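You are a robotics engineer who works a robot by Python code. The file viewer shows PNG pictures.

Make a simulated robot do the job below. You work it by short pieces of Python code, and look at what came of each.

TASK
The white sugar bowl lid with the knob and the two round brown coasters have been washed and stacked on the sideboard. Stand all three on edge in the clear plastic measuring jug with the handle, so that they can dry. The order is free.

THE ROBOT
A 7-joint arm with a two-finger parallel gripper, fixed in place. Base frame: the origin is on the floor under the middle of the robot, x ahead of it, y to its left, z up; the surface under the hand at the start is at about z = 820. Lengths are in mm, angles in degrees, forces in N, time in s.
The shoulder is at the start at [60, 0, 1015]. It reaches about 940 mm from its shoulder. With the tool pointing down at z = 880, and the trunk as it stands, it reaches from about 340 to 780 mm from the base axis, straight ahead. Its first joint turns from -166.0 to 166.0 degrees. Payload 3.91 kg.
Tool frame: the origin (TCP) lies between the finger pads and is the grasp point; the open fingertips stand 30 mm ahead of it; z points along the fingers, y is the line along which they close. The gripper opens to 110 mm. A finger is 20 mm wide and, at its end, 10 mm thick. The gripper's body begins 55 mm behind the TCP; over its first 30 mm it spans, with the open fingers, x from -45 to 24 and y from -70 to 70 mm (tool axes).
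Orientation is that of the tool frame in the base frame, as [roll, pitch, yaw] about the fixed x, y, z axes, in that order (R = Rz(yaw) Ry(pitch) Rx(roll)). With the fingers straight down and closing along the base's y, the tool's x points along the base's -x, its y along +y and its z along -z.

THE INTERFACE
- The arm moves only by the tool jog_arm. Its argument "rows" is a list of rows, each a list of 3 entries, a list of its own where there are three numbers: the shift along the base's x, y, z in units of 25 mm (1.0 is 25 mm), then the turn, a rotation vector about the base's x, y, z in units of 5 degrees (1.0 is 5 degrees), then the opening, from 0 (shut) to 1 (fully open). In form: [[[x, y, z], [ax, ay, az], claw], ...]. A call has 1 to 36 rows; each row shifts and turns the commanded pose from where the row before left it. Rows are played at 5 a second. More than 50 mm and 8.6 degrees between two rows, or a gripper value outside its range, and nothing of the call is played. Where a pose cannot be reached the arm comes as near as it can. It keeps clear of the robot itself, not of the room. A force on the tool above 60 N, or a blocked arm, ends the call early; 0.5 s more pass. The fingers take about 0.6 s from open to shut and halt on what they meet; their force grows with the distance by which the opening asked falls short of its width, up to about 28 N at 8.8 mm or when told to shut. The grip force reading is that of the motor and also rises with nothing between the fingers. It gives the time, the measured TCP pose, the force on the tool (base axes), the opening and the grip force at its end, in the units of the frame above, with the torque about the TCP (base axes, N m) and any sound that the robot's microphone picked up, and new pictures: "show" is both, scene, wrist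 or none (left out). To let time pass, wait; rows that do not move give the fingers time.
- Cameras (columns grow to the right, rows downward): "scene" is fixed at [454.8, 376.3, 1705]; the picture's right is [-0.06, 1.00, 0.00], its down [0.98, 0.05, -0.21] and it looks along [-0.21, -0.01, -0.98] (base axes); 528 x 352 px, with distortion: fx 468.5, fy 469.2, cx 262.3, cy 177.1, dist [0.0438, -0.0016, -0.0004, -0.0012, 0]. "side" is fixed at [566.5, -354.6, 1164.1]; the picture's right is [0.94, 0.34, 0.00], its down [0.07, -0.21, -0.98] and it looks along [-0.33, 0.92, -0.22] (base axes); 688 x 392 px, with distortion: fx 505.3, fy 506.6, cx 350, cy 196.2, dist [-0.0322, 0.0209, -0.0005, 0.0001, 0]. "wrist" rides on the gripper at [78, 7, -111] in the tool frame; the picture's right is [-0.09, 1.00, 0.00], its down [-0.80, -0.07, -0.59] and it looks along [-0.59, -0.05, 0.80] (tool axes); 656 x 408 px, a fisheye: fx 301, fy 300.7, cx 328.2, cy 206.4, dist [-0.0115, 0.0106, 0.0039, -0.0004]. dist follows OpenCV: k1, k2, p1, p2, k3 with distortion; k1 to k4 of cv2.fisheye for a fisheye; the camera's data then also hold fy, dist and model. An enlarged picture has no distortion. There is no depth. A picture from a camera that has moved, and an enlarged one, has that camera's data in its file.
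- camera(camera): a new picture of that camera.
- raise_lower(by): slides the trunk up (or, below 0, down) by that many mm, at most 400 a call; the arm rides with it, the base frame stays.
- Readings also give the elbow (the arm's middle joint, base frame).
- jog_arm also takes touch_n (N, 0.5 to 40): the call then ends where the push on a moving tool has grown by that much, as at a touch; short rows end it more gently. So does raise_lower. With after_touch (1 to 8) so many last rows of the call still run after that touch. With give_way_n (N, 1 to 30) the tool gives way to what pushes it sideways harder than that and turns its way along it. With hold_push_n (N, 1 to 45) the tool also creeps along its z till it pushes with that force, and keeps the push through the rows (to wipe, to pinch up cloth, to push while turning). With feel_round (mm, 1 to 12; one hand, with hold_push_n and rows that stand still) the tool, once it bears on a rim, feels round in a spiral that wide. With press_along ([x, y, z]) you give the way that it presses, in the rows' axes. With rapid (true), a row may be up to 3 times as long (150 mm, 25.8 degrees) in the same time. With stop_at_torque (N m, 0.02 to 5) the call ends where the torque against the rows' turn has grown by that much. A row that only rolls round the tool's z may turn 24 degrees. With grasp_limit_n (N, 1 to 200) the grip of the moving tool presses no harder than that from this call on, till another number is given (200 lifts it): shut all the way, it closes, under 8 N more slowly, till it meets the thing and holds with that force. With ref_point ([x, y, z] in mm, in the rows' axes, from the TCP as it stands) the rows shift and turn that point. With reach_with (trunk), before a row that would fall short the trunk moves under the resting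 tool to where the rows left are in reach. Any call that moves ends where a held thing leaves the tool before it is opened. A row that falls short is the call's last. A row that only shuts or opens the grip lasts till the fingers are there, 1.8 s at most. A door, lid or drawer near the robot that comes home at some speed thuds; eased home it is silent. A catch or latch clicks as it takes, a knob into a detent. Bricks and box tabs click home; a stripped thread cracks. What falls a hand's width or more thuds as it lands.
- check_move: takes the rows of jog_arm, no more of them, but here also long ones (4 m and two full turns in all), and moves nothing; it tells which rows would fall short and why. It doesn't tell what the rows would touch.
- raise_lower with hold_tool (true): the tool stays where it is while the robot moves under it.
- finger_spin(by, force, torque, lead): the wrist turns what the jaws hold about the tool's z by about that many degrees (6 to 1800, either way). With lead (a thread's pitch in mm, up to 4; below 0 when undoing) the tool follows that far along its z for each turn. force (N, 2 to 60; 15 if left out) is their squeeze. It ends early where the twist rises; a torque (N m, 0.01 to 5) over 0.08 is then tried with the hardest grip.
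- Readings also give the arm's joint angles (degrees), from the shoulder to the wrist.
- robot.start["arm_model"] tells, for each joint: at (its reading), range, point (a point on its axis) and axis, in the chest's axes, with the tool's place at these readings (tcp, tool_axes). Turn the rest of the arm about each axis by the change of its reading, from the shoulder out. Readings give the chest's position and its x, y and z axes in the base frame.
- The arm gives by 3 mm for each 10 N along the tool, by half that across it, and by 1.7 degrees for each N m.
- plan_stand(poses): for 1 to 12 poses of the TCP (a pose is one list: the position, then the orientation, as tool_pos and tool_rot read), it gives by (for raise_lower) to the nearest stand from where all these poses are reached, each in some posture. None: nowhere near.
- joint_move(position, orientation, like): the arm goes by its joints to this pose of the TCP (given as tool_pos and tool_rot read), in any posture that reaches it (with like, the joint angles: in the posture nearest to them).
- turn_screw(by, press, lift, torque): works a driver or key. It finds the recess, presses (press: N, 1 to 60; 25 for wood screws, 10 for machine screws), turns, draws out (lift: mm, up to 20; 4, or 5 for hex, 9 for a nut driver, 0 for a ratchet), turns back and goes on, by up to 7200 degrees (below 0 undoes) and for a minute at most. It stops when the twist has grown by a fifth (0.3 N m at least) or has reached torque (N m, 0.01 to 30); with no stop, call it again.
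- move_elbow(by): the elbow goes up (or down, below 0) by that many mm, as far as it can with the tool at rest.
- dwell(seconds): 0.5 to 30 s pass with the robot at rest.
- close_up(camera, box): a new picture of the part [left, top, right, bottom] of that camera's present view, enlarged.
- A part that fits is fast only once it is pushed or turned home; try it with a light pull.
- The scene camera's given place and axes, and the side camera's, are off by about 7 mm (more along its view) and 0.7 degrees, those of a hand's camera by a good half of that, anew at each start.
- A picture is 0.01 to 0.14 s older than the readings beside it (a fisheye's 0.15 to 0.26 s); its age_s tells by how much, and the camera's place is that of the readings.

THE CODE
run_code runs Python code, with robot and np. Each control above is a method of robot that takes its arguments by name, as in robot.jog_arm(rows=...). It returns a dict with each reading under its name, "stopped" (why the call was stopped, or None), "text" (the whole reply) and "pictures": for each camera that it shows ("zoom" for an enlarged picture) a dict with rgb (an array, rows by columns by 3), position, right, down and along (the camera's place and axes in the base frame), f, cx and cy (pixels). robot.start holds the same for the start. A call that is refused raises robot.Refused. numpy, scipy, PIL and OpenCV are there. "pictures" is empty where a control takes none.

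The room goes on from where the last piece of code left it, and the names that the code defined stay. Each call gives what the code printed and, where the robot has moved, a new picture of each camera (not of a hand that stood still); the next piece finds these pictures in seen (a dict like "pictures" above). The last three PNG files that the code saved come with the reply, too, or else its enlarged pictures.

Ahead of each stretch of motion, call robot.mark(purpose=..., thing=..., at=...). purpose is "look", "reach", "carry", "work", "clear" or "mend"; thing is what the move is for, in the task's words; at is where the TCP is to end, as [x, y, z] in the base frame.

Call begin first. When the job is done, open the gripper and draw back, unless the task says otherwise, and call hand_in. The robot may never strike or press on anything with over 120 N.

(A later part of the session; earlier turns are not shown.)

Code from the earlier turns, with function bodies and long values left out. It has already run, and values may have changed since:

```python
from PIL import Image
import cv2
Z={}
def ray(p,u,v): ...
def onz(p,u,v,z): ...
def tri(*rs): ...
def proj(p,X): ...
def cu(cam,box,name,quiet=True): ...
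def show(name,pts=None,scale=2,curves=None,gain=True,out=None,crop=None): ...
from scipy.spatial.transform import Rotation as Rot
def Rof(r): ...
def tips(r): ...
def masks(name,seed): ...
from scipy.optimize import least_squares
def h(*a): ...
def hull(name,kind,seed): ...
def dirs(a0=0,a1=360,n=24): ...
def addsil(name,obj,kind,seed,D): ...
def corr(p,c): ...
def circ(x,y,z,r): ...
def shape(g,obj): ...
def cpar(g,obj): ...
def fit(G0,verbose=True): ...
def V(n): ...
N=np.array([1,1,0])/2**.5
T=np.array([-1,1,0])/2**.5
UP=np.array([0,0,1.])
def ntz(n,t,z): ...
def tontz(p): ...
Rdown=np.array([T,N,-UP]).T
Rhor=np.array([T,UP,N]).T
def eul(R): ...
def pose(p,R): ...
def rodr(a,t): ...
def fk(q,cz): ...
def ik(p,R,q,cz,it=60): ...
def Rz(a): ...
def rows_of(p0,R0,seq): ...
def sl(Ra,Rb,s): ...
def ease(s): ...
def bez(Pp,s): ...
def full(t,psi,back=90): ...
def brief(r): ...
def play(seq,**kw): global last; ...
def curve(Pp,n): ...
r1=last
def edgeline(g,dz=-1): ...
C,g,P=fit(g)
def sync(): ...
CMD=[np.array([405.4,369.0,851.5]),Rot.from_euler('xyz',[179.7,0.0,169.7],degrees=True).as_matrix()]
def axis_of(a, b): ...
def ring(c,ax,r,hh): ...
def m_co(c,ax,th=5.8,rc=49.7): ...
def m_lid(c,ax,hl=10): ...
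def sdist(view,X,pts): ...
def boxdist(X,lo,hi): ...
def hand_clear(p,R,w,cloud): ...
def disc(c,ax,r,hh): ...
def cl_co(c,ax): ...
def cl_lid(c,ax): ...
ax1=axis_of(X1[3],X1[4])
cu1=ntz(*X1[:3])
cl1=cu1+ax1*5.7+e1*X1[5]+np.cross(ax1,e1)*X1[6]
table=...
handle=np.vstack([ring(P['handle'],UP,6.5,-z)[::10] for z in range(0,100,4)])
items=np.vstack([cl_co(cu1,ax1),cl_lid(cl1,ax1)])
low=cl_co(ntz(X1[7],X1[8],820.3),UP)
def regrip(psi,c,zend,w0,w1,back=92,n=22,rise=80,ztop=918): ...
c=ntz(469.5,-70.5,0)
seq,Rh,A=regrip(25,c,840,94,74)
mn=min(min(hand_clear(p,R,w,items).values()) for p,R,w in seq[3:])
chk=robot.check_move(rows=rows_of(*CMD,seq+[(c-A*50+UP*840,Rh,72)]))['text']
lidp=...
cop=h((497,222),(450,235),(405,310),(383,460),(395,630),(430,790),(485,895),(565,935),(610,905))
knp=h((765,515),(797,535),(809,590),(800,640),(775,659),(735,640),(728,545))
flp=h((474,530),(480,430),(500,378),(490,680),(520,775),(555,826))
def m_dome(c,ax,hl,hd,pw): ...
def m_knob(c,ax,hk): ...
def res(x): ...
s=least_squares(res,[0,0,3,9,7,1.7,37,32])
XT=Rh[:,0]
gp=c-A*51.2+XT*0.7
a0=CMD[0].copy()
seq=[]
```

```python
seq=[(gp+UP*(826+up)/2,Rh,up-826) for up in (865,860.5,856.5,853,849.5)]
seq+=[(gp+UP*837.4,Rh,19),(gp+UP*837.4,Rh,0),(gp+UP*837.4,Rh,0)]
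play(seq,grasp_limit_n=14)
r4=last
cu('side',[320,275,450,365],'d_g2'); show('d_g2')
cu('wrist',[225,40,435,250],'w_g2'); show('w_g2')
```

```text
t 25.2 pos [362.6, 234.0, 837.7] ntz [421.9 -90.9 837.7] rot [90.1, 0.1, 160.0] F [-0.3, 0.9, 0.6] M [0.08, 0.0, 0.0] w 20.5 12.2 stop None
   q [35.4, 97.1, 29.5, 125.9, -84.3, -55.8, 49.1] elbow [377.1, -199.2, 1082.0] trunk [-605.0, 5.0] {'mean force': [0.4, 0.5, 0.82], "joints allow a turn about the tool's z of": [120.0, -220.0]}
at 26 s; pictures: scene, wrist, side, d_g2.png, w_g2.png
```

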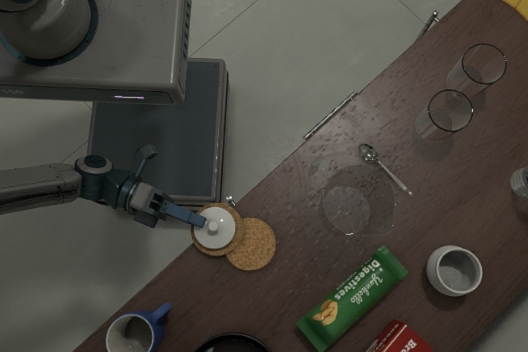

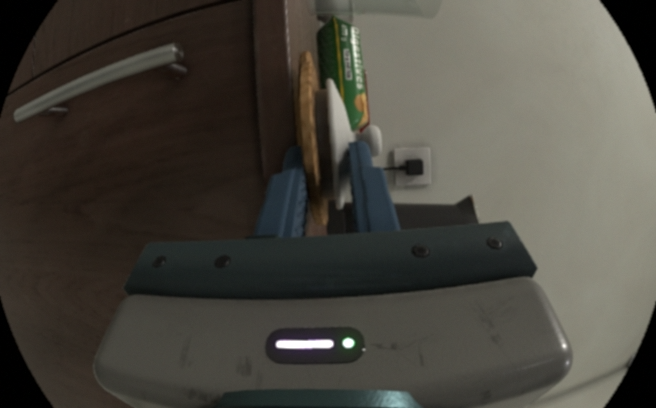

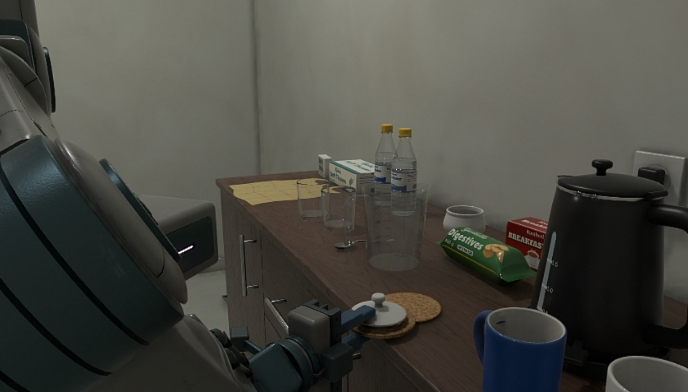

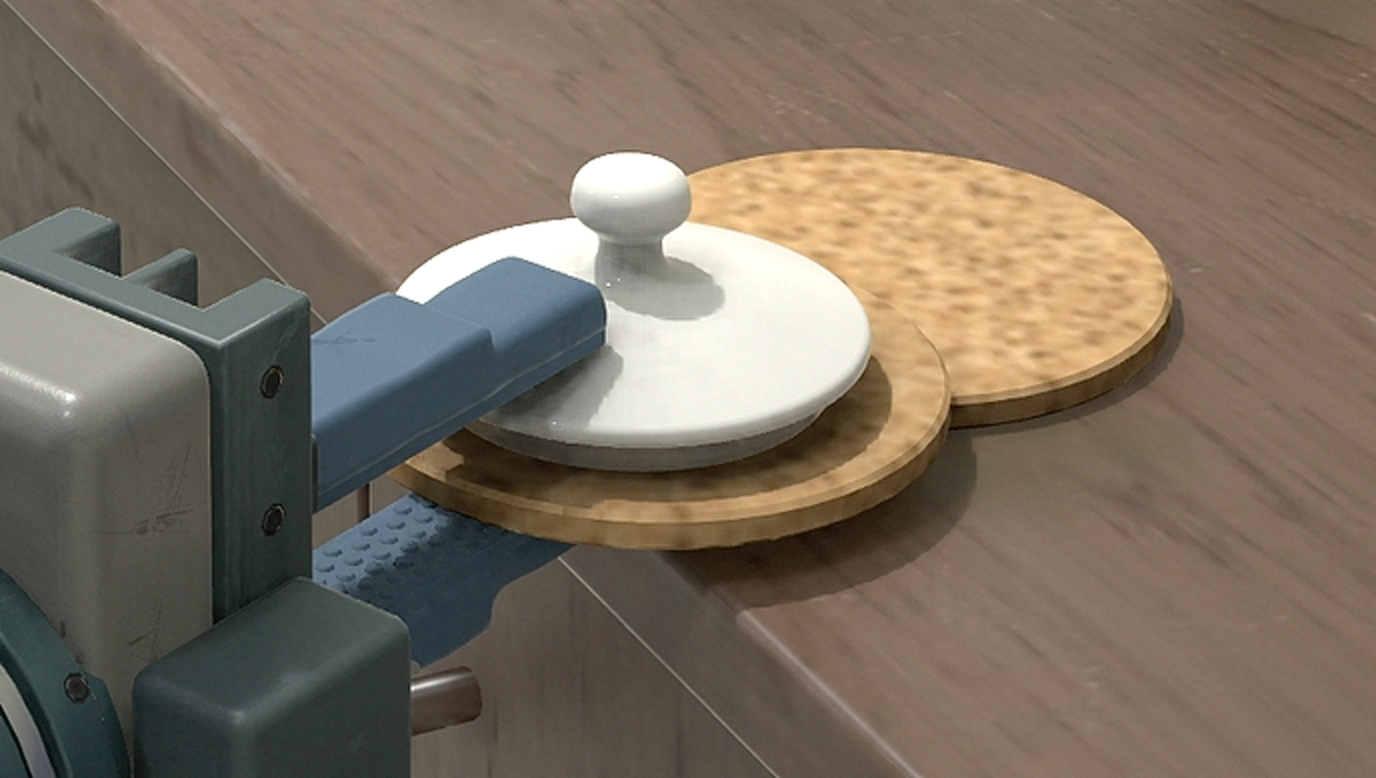

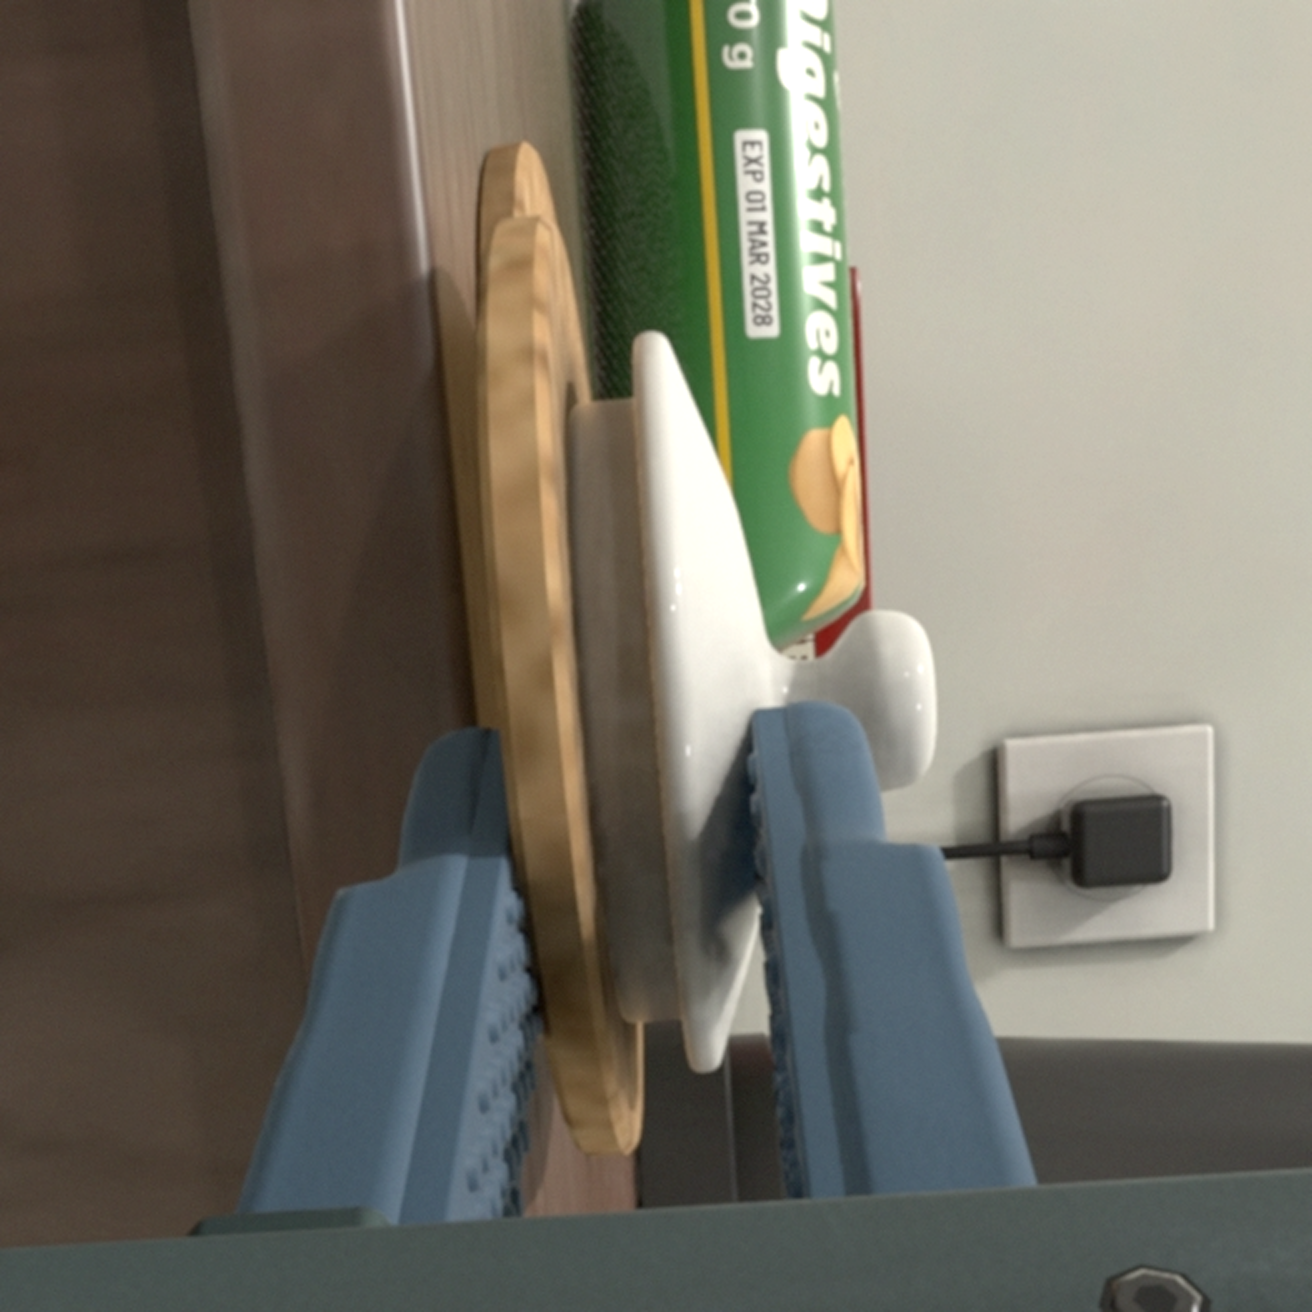

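```python
def cmp(a,b,boxes):
    A_=cv2.cvtColor(Z[a]['rgb'],cv2.COLOR_RGB2GRAY).astype(np.float32);B_=cv2.cvtColor(Z[b]['rgb'],cv2.COLOR_RGB2GRAY).astype(np.float32)
    im=np.stack([A_/A_.max(),B_/B_.max(),B_/B_.max()],2)**.8*255
    Image.fromarray(cv2.resize(im.astype(np.uint8)[60:620,130:520],None,fx=2,fy=2)).save('cmp.png')
cu('wrist',[225,40,435,250],'w_g3'); cmp('w_g2','w_g3',None)
```

```text
at 28 s; pictures: w_g3.png, cmp.png
```

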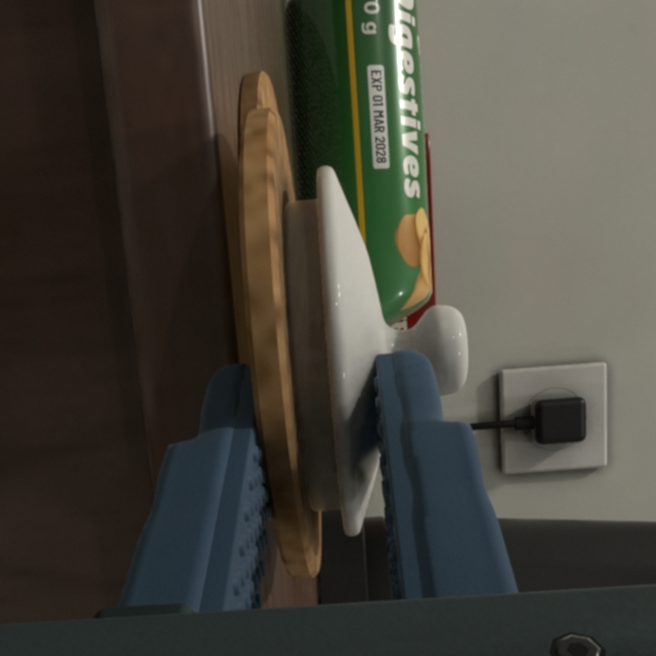

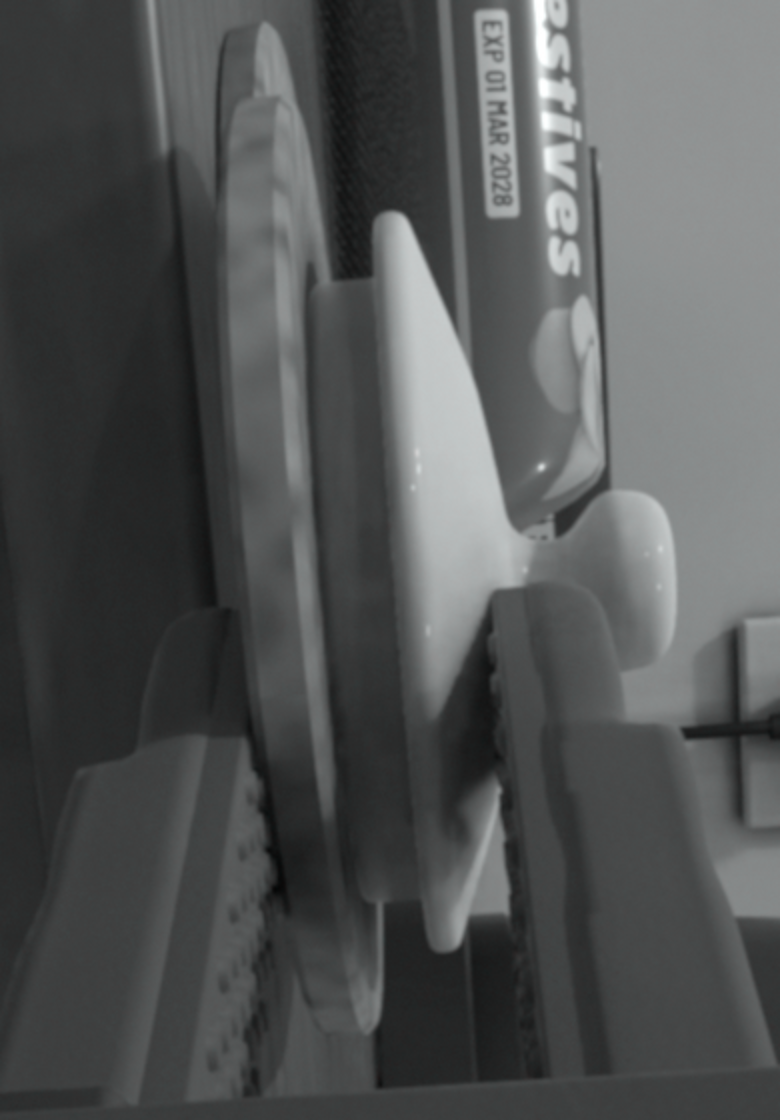

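```python
JC=np.array([g['jx'],g['jy'],0.])
robot.mark(purpose='carry',thing='lid and upper coaster',at=[float(a) for a in JC+N*13+UP*926])
a0=CMD[0].copy(); e=a0+A*32+UP*24
seq=[(p,Rh,0) for p,u in curve([a0,a0+UP*18,a0+UP*22+A*8,e],7)]
print([min(hand_clear(p,R,21,table).values()) for p,R,w in seq])
play(seq)
cu('wrist',[225,40,435,250],'w_g4'); cu('side',[320,255,450,345],'d_g4');  show('d_g4'); cmp('w_g2','w_g4',None)
```

```text
[1.7, 5.8, 13.4, 16.3, 13.3, 13.4, 13.6]
t 29.7 pos [374.6, 264.5, 860.5] ntz [451.9 -77.9 860.5] rot [90.2, 0.1, 160.0] F [-0.1, 0.2, -0.4] M [-0.02, -0.03, -0.01] w 20.4 11.6 stop None
   q [32.6, 96.0, 34.6, 127.5, -77.2, -53.9, 46.1] elbow [384.9, -184.7, 1086.7] trunk [-605.0, 5.0] {"joints allow a turn about the tool's z of": [130.0, -240.0]}
at 30 s; pictures: scene, wrist, side, w_g4.png, d_g4.png, cmp.png
```

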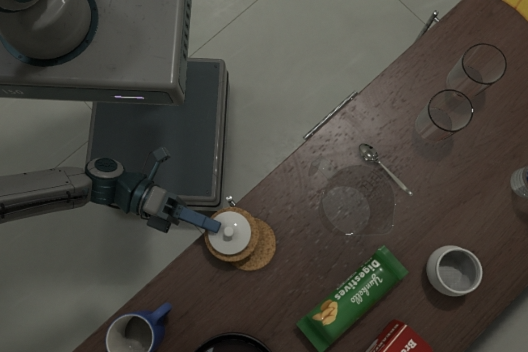

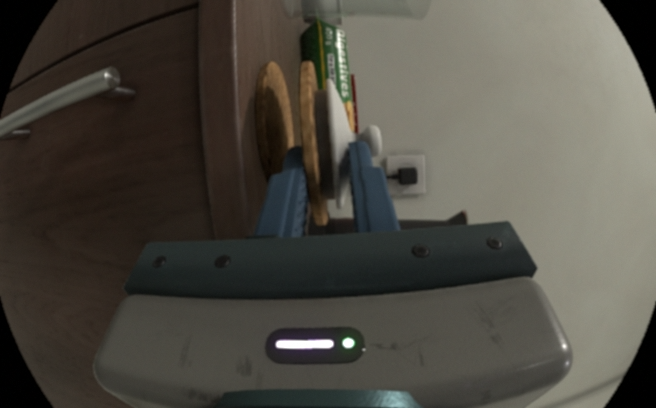

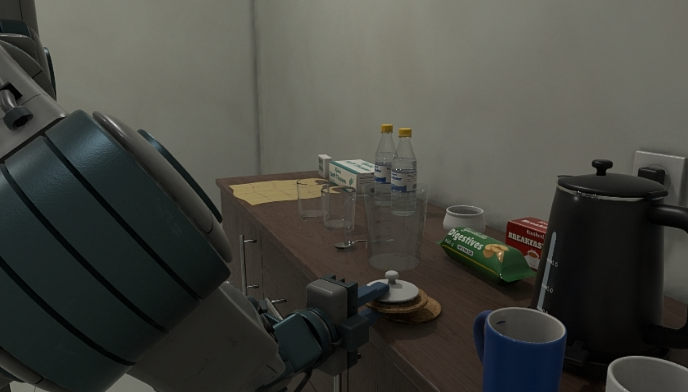

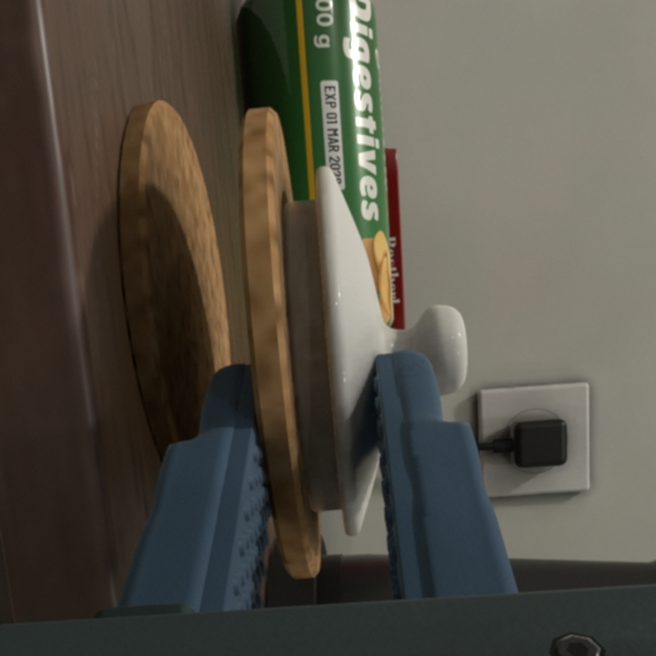

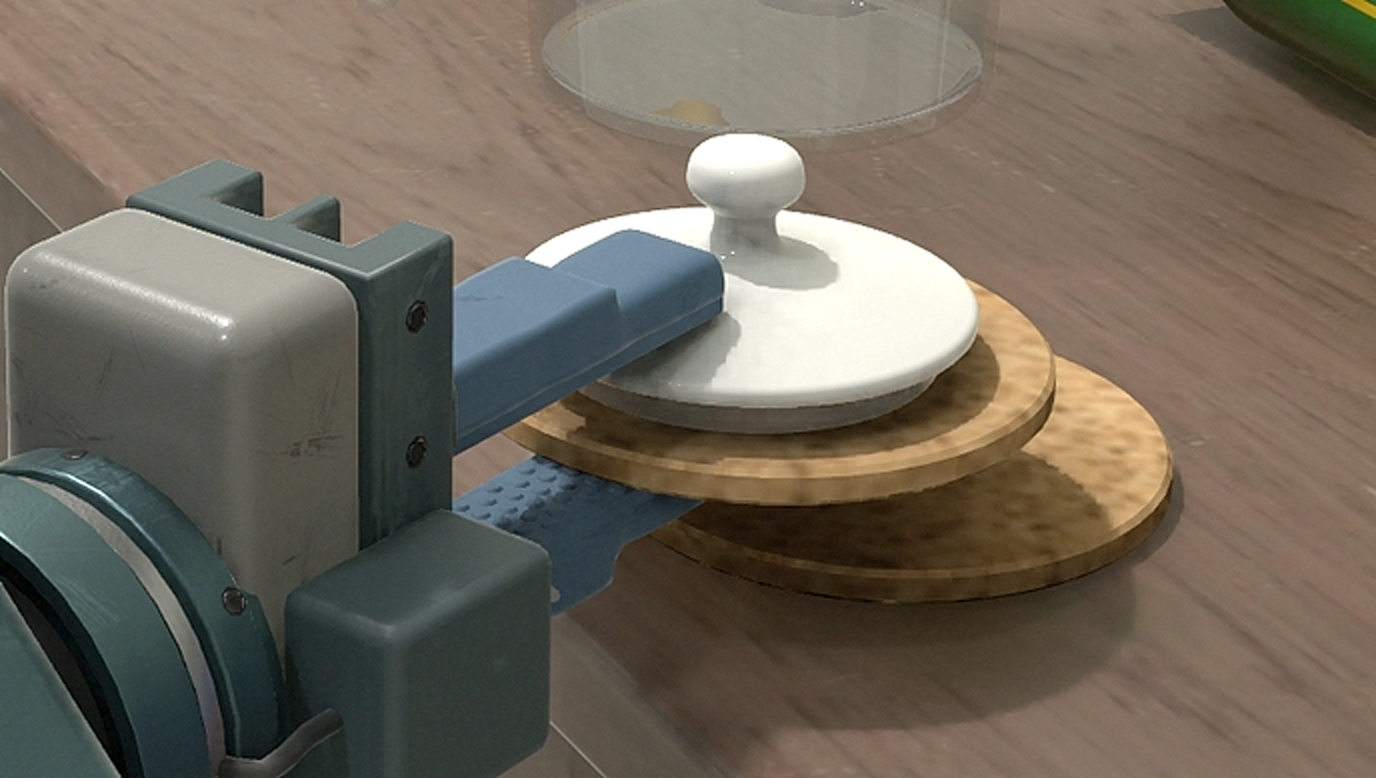

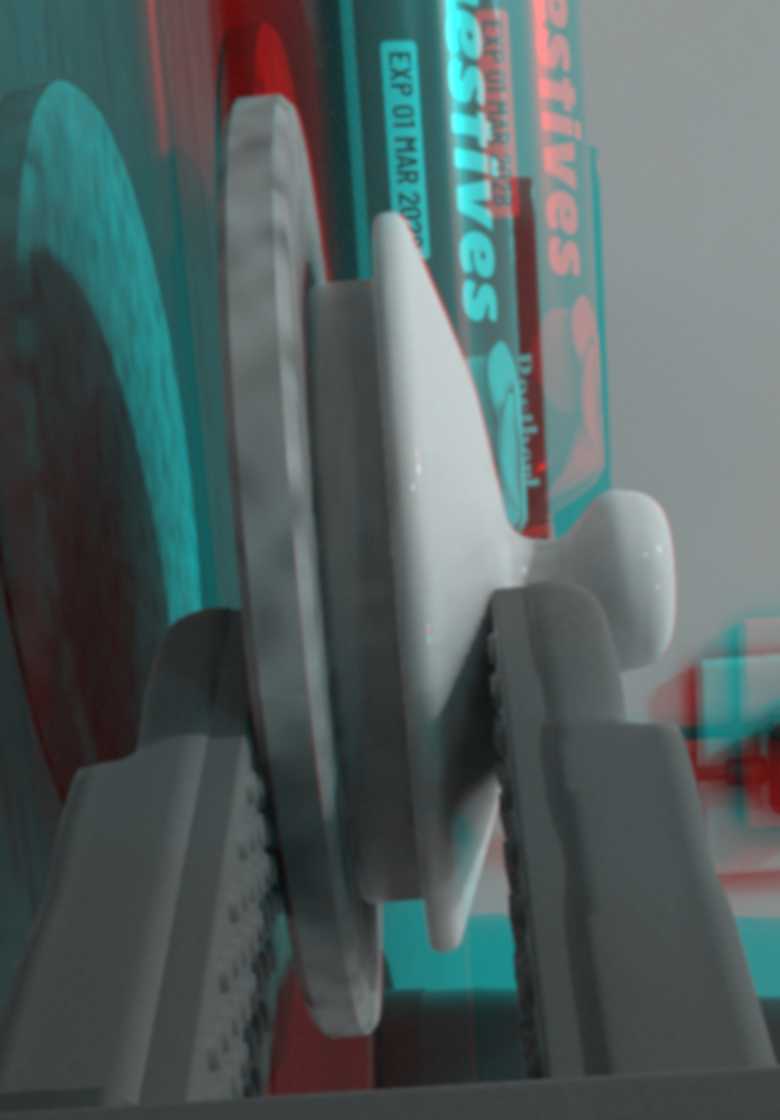

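```python
from scipy.spatial import cKDTree
jug=np.vstack([circ(g['jx'],g['jy'],820.3+z,50.5+9.3*z/145)[::4] for z in np.arange(0,146,5)]+[[JC-N*d+T*t+UP*(820.3+z) for d in np.arange(55,101,5) for t in(-10,0,10) for z in np.arange(30,136,5)]])
tab_t=cKDTree(np.vstack([table,low])); jug_t=cKDTree(jug)
EY=np.array([0,1.,0])
load1=np.vstack([cl_co(np.array([0,-10.2,52.]),EY),cl_lid(np.array([0,-4.5,48.5]),EY)])
def carry(end,Rend,n=26):
    a0=CMD[0]; seq=[]
    Pp=[a0,a0+A*70+UP*35,ntz(560,-25,935),ntz(570,0,1110),end+UP*25-T*35-N*12,end]
    for i in range(1,n+1):
        s=i/n; u=0.35*s+0.65*ease(s)
        seq.append((bez(Pp,u),sl(CMD[1],Rend,ease(s/.72)),0))
    return seq
endJ=JC+N*13+UP*1077
seq=carry(endJ,Rdown); q=last['joint angles']
print(robot.check_move(rows=rows_of(*CMD,seq+[(JC+N*13+UP*920,Rdown,0)]))['text'])
for (p,R,w),row in zip(seq,rows_of(*CMD,seq)):
    L=load1@R.T+p; q,e=ik(p,R,q,1159.5)
    print(tontz(p),round(np.linalg.norm(row[0])*25),round(np.linalg.norm(row[1])*5,1),'hand',min(hand_clear(p,R,21,table).values()),min(hand_clear(p,R,21,jug).values()),'load',round(L[:,2].min()-826),round(jug_t.query(L)[0].min()),np.round(q),np.round(fk(q,1159.5)[2][3]))
```

```text
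every row is in reach
[456.9 -75.6 864.3] 6 0.8 hand 16.4 172.4 load 27 112 [ 32.  96.  36. 128. -75. -53.  46.] [ 389. -181. 1092.]
[463.5 -72.5 868.1] 8 2.2 hand 20.1 165.5 load 27 106 [ 31.  95.  37. 129. -71. -52.  44.] [ 394. -175. 1099.]
[471.4 -68.7 873.1] 10 3.4 hand 22.7 157.3 load 26 100 [ 30.  93.  39. 131. -63. -51.  41.] [ 400. -167. 1112.]
[480.2 -64.4 879.4] 12 4.5 hand 20.5 148.2 load 25 94 [ 28.  90.  41. 132. -54. -51.  38.] [ 408. -154. 1131.]
[489.7 -59.5 887.1] 13 5.4 hand 21.8 138.5 load 24 87 [ 24.  86.  43. 134. -42. -50.  35.] [ 418. -134. 1159.]
[499.5 -54.2 896.6] 15 6.2 hand 32.4 128.8 load 23 81 [ 21.  81.  46. 136. -30. -50.  34.] [ 424. -108. 1195.]
[509.4 -48.4 908.1] 16 6.7 hand 50.1 119.0 load 25 75 [ 16.  74.  48. 136. -17. -48.  35.] [ 425.  -78. 1239.]
[519.2 -42.  921.7] 18 7.1 hand 66.6 109.4 load 29 68 [ 12.  67.  50. 136.  -4. -44.  36.] [ 417.  -44. 1288.]
[528.7 -35.  937.3] 20 7.4 hand 80.9 99.9 load 35 62 [  6.  58.  50. 134.  10. -37.  36.] [ 397.   -9. 1339.]
[537.8 -27.2 954.7] 21 7.4 hand 97.5 90.1 load 45 54 [ -0.  49.  48. 131.  24. -28.  35.] [ 364.   29. 1389.]
[546.5 -18.5 973.4] 22 7.3 hand 116.0 80.1 load 57 46 [-11.  40.  38. 127.  41. -15.  31.] [ 315.   76. 1434.]
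[554.6  -8.8 992.7] 23 7.0 hand 135.8 71.0 load 71 37 [-42.  31.   5. 121.  60.   4.  26.] [ 227.  153. 1467.]
[ 562.3    1.9 1011.9] 23 6.6 hand 155.9 65.3 load 87 26 [-68.  32. -24. 115.  49.  21.  45.] [ 161.  208. 1463.]
[ 569.6   13.6 1030.1] 23 6.0 hand 175.3 63.6 load 103 16 [-77.  34. -34. 109.  41.  33.  59.] [ 136.  229. 1455.]
[ 576.6   26.2 1046.5] 22 5.2 hand 193.0 65.8 load 119 9 [-80.  37. -38. 103.  36.  42.  67.] [ 125.  243. 1447.]
[ 583.2   39.5 1060.5] 20 4.2 hand 208.3 70.9 load 132 8 [-82.  39. -40.  97.  33.  50.  72.] [ 120.  254. 1438.]
[ 589.4   53.1 1071.6] 19 3.1 hand 220.5 77.6 load 144 10 [-83.  40. -41.  92.  31.  57.  76.] [ 118.  263. 1430.]
[ 595.2   66.7 1079.6] 17 1.8 hand 229.2 84.3 load 152 13 [-83.  42. -41.  89.  30.  61.  79.] [ 117.  269. 1424.]
[ 600.6   79.9 1084.7] 15 0.4 hand 234.4 89.4 load 157 18 [-84.  43. -41.  86.  30.  63.  81.] [ 115.  274. 1420.]
[ 605.5   92.1 1087.1] 13 0.0 hand 236.8 91.9 load 159 22 [-84.  44. -41.  84.  30.  64.  82.] [ 113.  278. 1416.]
[ 609.8  103.2 1087.4] 12 0.0 hand 237.1 93.1 load 160 26 [-85.  44. -41.  82.  31.  65.  84.] [ 112.  282. 1411.]
[ 613.4  112.7 1086.1] 10 0.0 hand 235.9 92.8 load 158 29 [-85.  45. -41.  81.  31.  66.  85.] [ 111.  287. 1407.]
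[ 616.3  120.5 1083.9] 9 0.0 hand 234.0 91.5 load 156 31 [-85.  46. -41.  79.  31.  66.  85.] [ 110.  290. 1402.]
[ 618.5  126.6 1081.4] 7 0.0 hand 231.9 89.5 load 154 33 [-85.  47. -40.  78.  31.  66.  86.] [ 110.  293. 1399.]
[ 620.1  131.1 1079. ] 5 0.0 hand 229.9 87.3 load 151 34 [-85.  47. -40.  78.  31.  66.  86.] [ 109.  296. 1396.]
[ 621.1  134.1 1077. ] 4 0.0 hand 228.2 85.4 load 149 34 [-85.  48. -40.  77.  31.  66.  87.] [ 109.  297. 1394.]
at 32 s; pictures: scene, wrist, side
```

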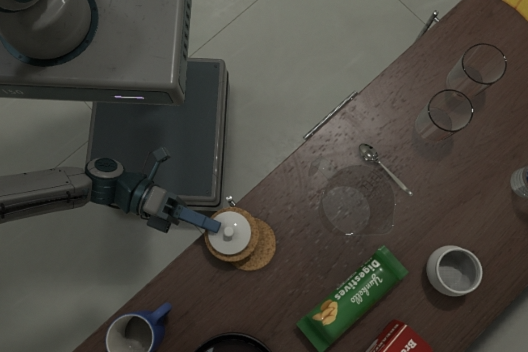

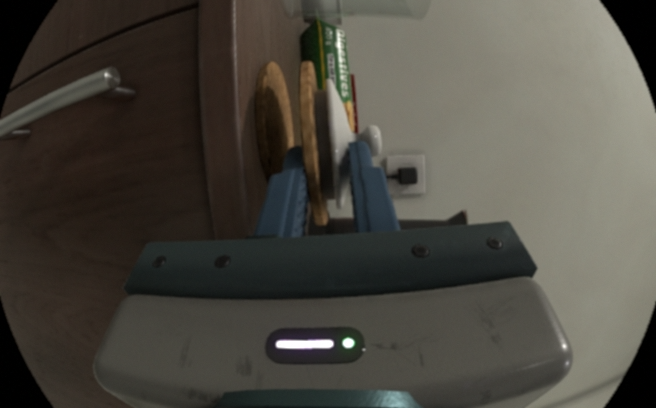

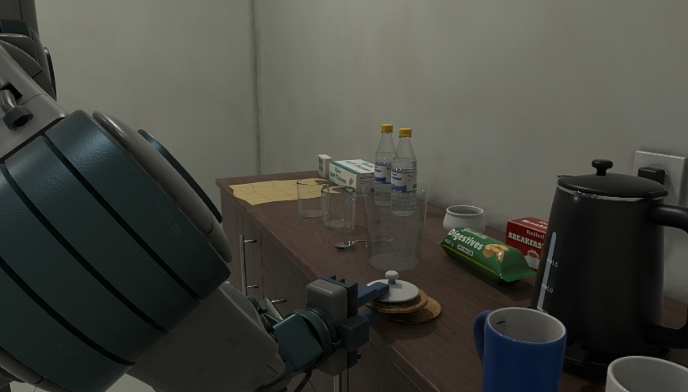

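```python
def carry(end,Rend,n=30):
    a0=CMD[0]; seq=[]
    Pp=[a0,a0+A*65+UP*38,ntz(555,-45,945),ntz(565,-50,1130),end+UP*30-T*40-N*12,end]
    for i in range(1,n+1):
        s=i/n; u=0.35*s+0.65*ease(s)
        seq.append((bez(Pp,u),sl(CMD[1],Rend,ease(s/.72)),0))
    return seq
seq=carry(endJ,Rdown)
cj=min(jug_t.query(load1@R.T+p)[0].min() for p,R,w in seq); ct=min(min(hand_clear(p,R,21,table).values()) for p,R,w in seq)
chk=robot.check_move(rows=rows_of(*CMD,seq+[(JC+N*13+UP*920,Rdown,0)]))['text']; print(cj,ct,chk)
if cj>20 and ct>14 and chk=='every row is in reach':
    play(seq+[seq[-1]])
    cu('wrist',[225,40,435,250],'w_h'); cmp('w_g2','w_h',None)
    jc=lambda v:[proj(V(v),circ(*cpar(g,o)))[::4] for o in('jrim','jfl')]
    cu('wrist',[205,0,445,230],'w_h2'); show('w_h2',curves=jc('w_h2'))
    cu('side',[320,95,470,225],'d_h'); show('d_h',proj(V('d_h'),tips(last)),curves=jc('d_h'))
```

```text
25.577306832974887 16.2 every row is in reach
t 41.0 pos [343.2, 534.7, 1075.7] ntz [ 620.8  135.4 1075.7] rot [-179.8, 0.0, 135.0] F [-0.7, -0.7, -0.3] M [0.01, -0.02, -0.01] w 20.3 11.8 stop None
   q [-79.3, 44.7, -29.0, 77.4, 22.4, 63.7, 92.5] elbow [134.8, 282.5, 1406.6] trunk [-605.0, 5.0] {"joints allow a turn about the tool's z of": [100.0, -310.0]}
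at 43 s; pictures: scene, wrist, side, cmp.png, w_h2.png, d_h.png
```

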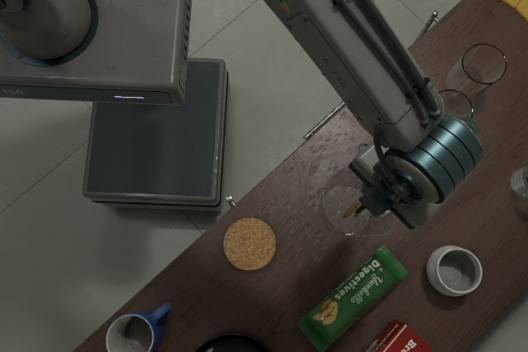

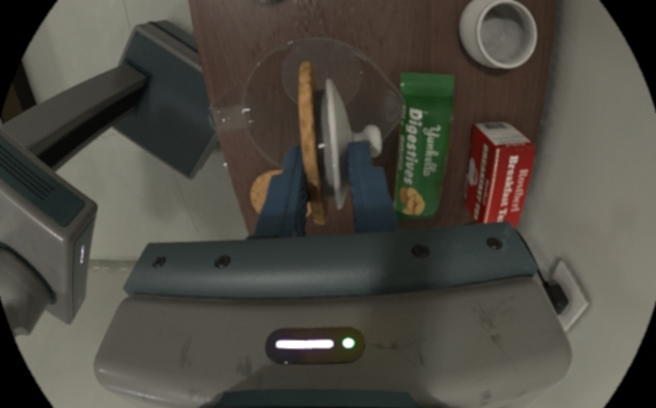

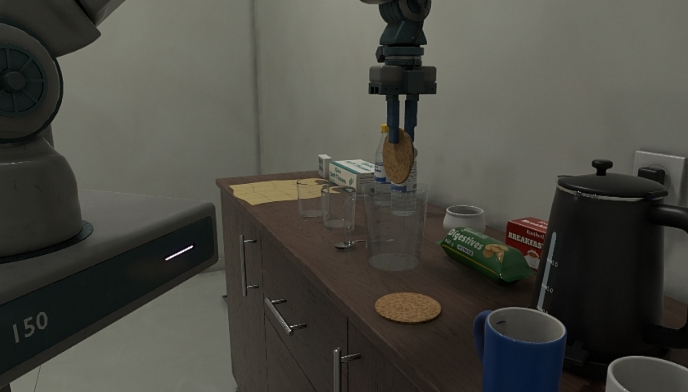

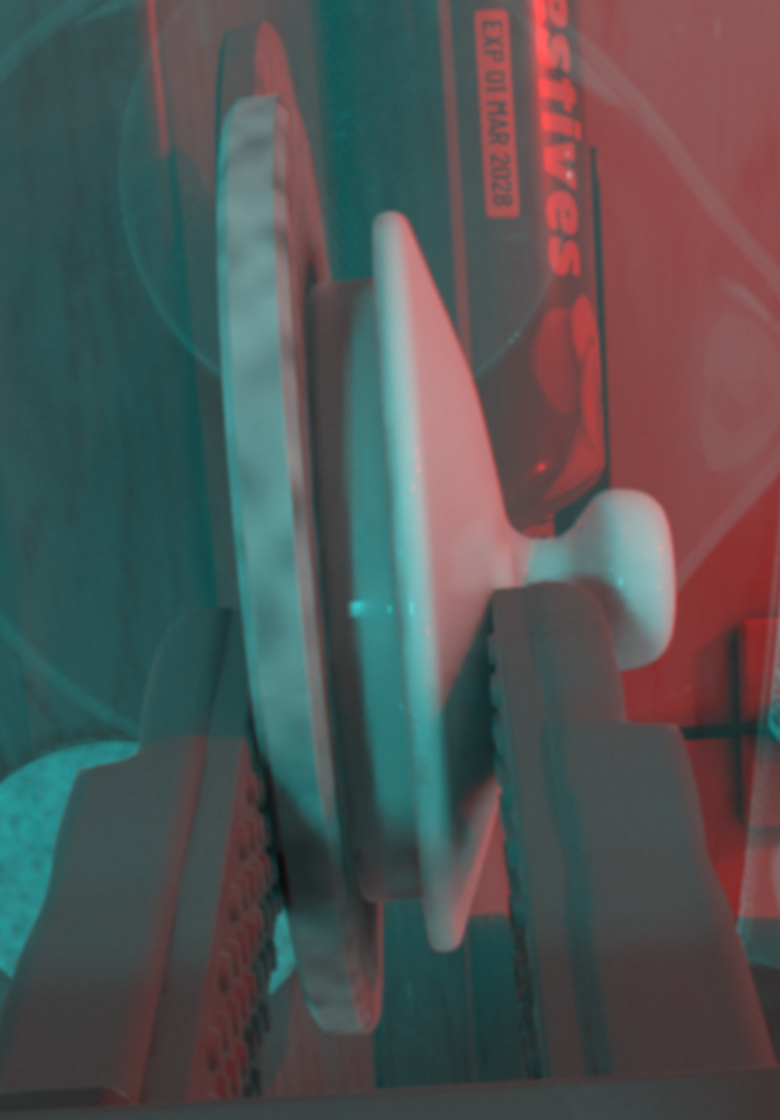

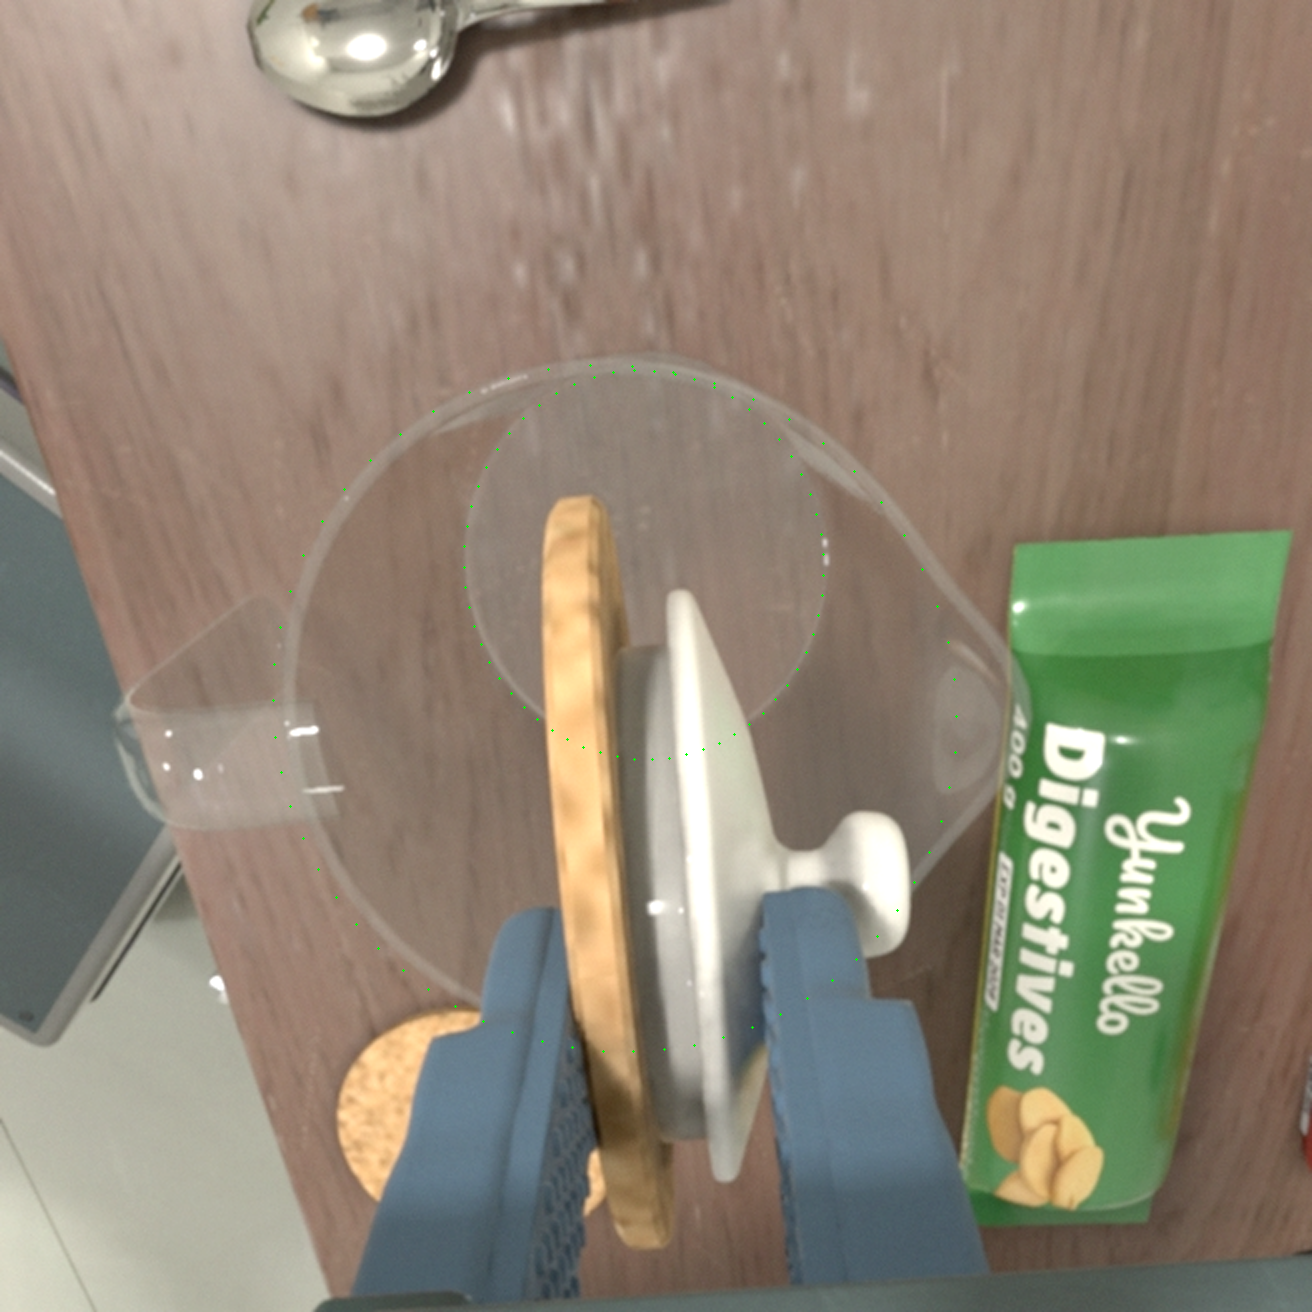

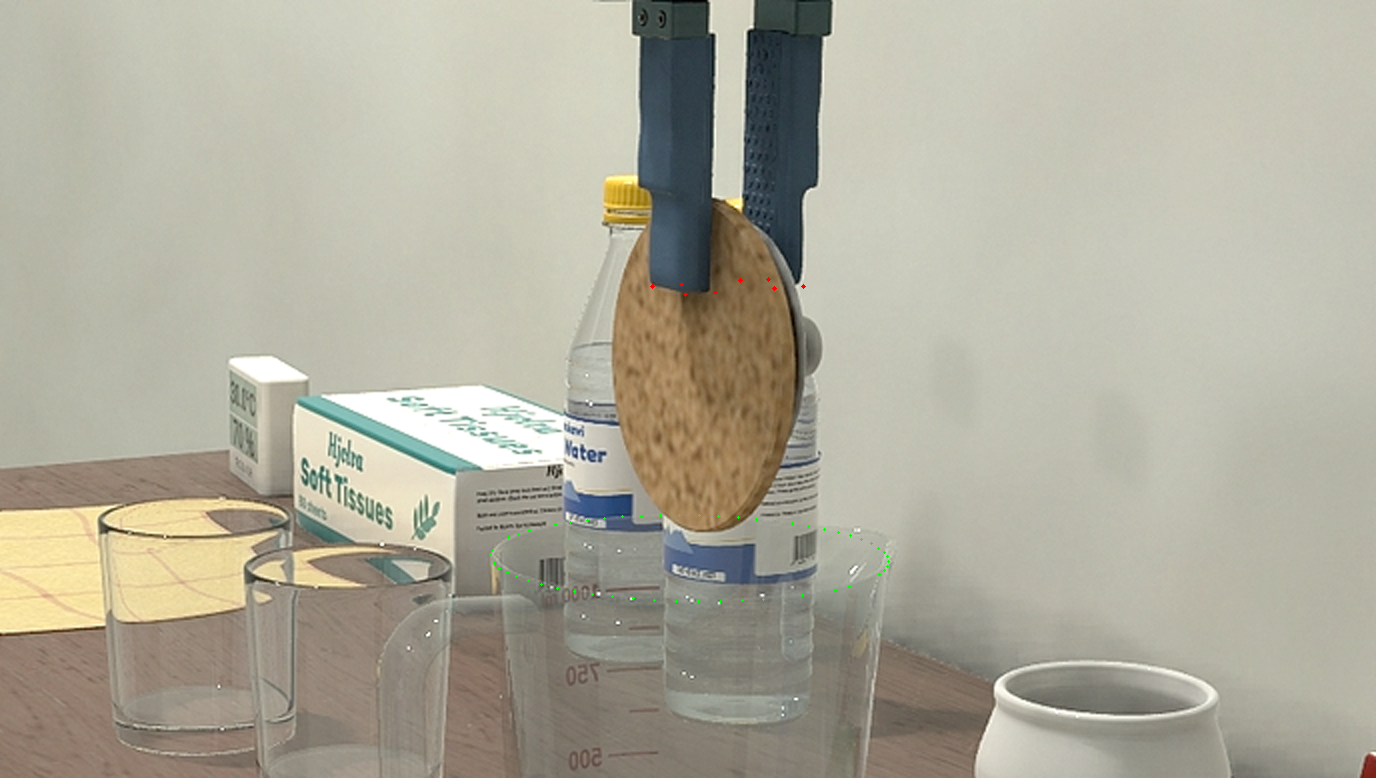

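```python
r5=last; Pt=np.array(r5['tool_pos']); Rt=Rof(r5)
print('cam in tool',Rt.T@(Z['w_h2']['position']-Pt), Rof(r1).T@(Z['w_stack1']['position']-np.array(r1['tool_pos'])))
cw=h((575,495),(543,560),(545,700),(560,900),(610,1200),(640,1247),(600,503))
cd=h((612,345),(625,255),(645,220),(745,218),(780,280),(797,380),(785,455),(755,510),(710,531),(665,510),(630,445))
lw=h((680,589),(725,1181),(668,640),(680,850),(703,1100))
kw_=h((872,811),(903,835),(910,890),(900,935),(878,955))
def res(x):
    ax=Rt@np.array([x[4],1,x[3]]); ax/=np.linalg.norm(ax); c_=Pt+Rt@x[:3]; cl=c_+ax*5.6+Rt@np.array([x[5],0,x[6]])
    return np.r_[sdist(V('w_h2'),m_co(c_,ax),cw),sdist(V('d_h'),m_co(c_,ax),cd),sdist(V('w_h2'),m_lid(cl,ax,8.8),lw),sdist(V('w_h2'),m_knob(cl,ax,x[7]),kw_)]
s=least_squares(res,[0,-10,52,0,0,0,-3.5,36.6]); print(np.round(s.x,3).tolist(),res(s.x)); H1=s.x
rim=h((281,720),(296,590),(340,495),(420,413),(520,367),(620,355),(720,372),(310,850),(370,940),(450,1000))
fl=h((466,560),(480,640),(530,715),(490,460),(828,560),(812,645),(765,713),(800,465))
def res(x):
    return np.r_[sdist(V('w_h2'),circ(x[0],x[1],820.3+144.6,x[2]),rim),sdist(V('w_h2'),circ(x[0],x[1],823.9,x[3]),fl),(x[2]-59.8)*2]
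s=least_squares(res,[335,525,59.8,47.6]); print(s.x,res(s.x),tontz([s.x[0],s.x[1],0]),tontz(JC))
print('coaster centre now',tontz(Pt+Rt@(H1[:3]+[0,2.8,0])))
```

```text
cam in tool [  78.2    7.4 -111.6] [  79.7    5.6 -110.8]
[-0.158, -11.171, 52.693, 0.017, 0.006, -0.621, -2.951, 36.751] [-1.  -0.6 -0.3  0.2 -1.4 -0.3 -0.8  1.1  2.7  2.1 -1.6 -1.4 -0.1 -0.1
 -0.3  0.7 -0.5 -0.9 -0.   0.3 -1.   0.   0.1 -0.2  1.1 -0.3 -0.8  0.3]
[335.6 525.9  60.3  48. ] [-2.3 -2.4 -0.7  0.8  0.7  0.7  1.1  0.9  1.7 -0.2 -0.   0.9  1.9  0.4
 -0.4 -0.5 -0.3 -1.6  1. ] [609.2 134.5   0. ] [608.1 134.1   0. ]
coaster centre now [ 612.2  135.3 1023. ]
at 43 s; pictures: none, as the robot has not moved
```

```python
def Rtilt(a): return Rot.from_rotvec(T*np.radians(a)).as_matrix()@Rdown   # top of the hand toward +N
assert (Rtilt(3)@[0,0,-1])@N>0
off1=np.array([-0.2,-8.3,52.7])
def at_centre(cn,R,off): return cn-R@off
c0=CMD[0]+Rdown@off1; c1=ntz(608.8+6.2,133.6,823.9+49.7+0.5+6)
seq=[]
for i in range(1,13):
    u=ease(i/12); v=ease(i/6); R=Rtilt(3*v); cc=c0+(c1-c0)*np.array([v,v,u]); seq.append((at_centre(cc,R,off1),R,0))
r=play(seq+[seq[-1]])
cu('wrist',[205,0,465,240],'w_i'); show('w_i',curves=jc('w_i'))
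cu('side',[325,160,465,280],'d_i'); show('d_i',curves=jc('d_i'))
```

```text
t 48.3 pos [348.1, 536.7, 932.4] ntz [625.6 133.4 932.4] rot [-177.2, 0.0, 134.9] F [-0.9, 0.7, -0.5] M [0.05, 0.03, -0.02] w 20.3 11.3 stop None
   q [-75.4, 57.8, -23.7, 76.9, 26.1, 53.5, 90.1] elbow [159.8, 325.0, 1333.5] trunk [-605.0, 5.0] {"joints allow a turn about the tool's z of": [100.0, -310.0]}
at 50 s; pictures: scene, wrist, side, w_i.png, d_i.png
```

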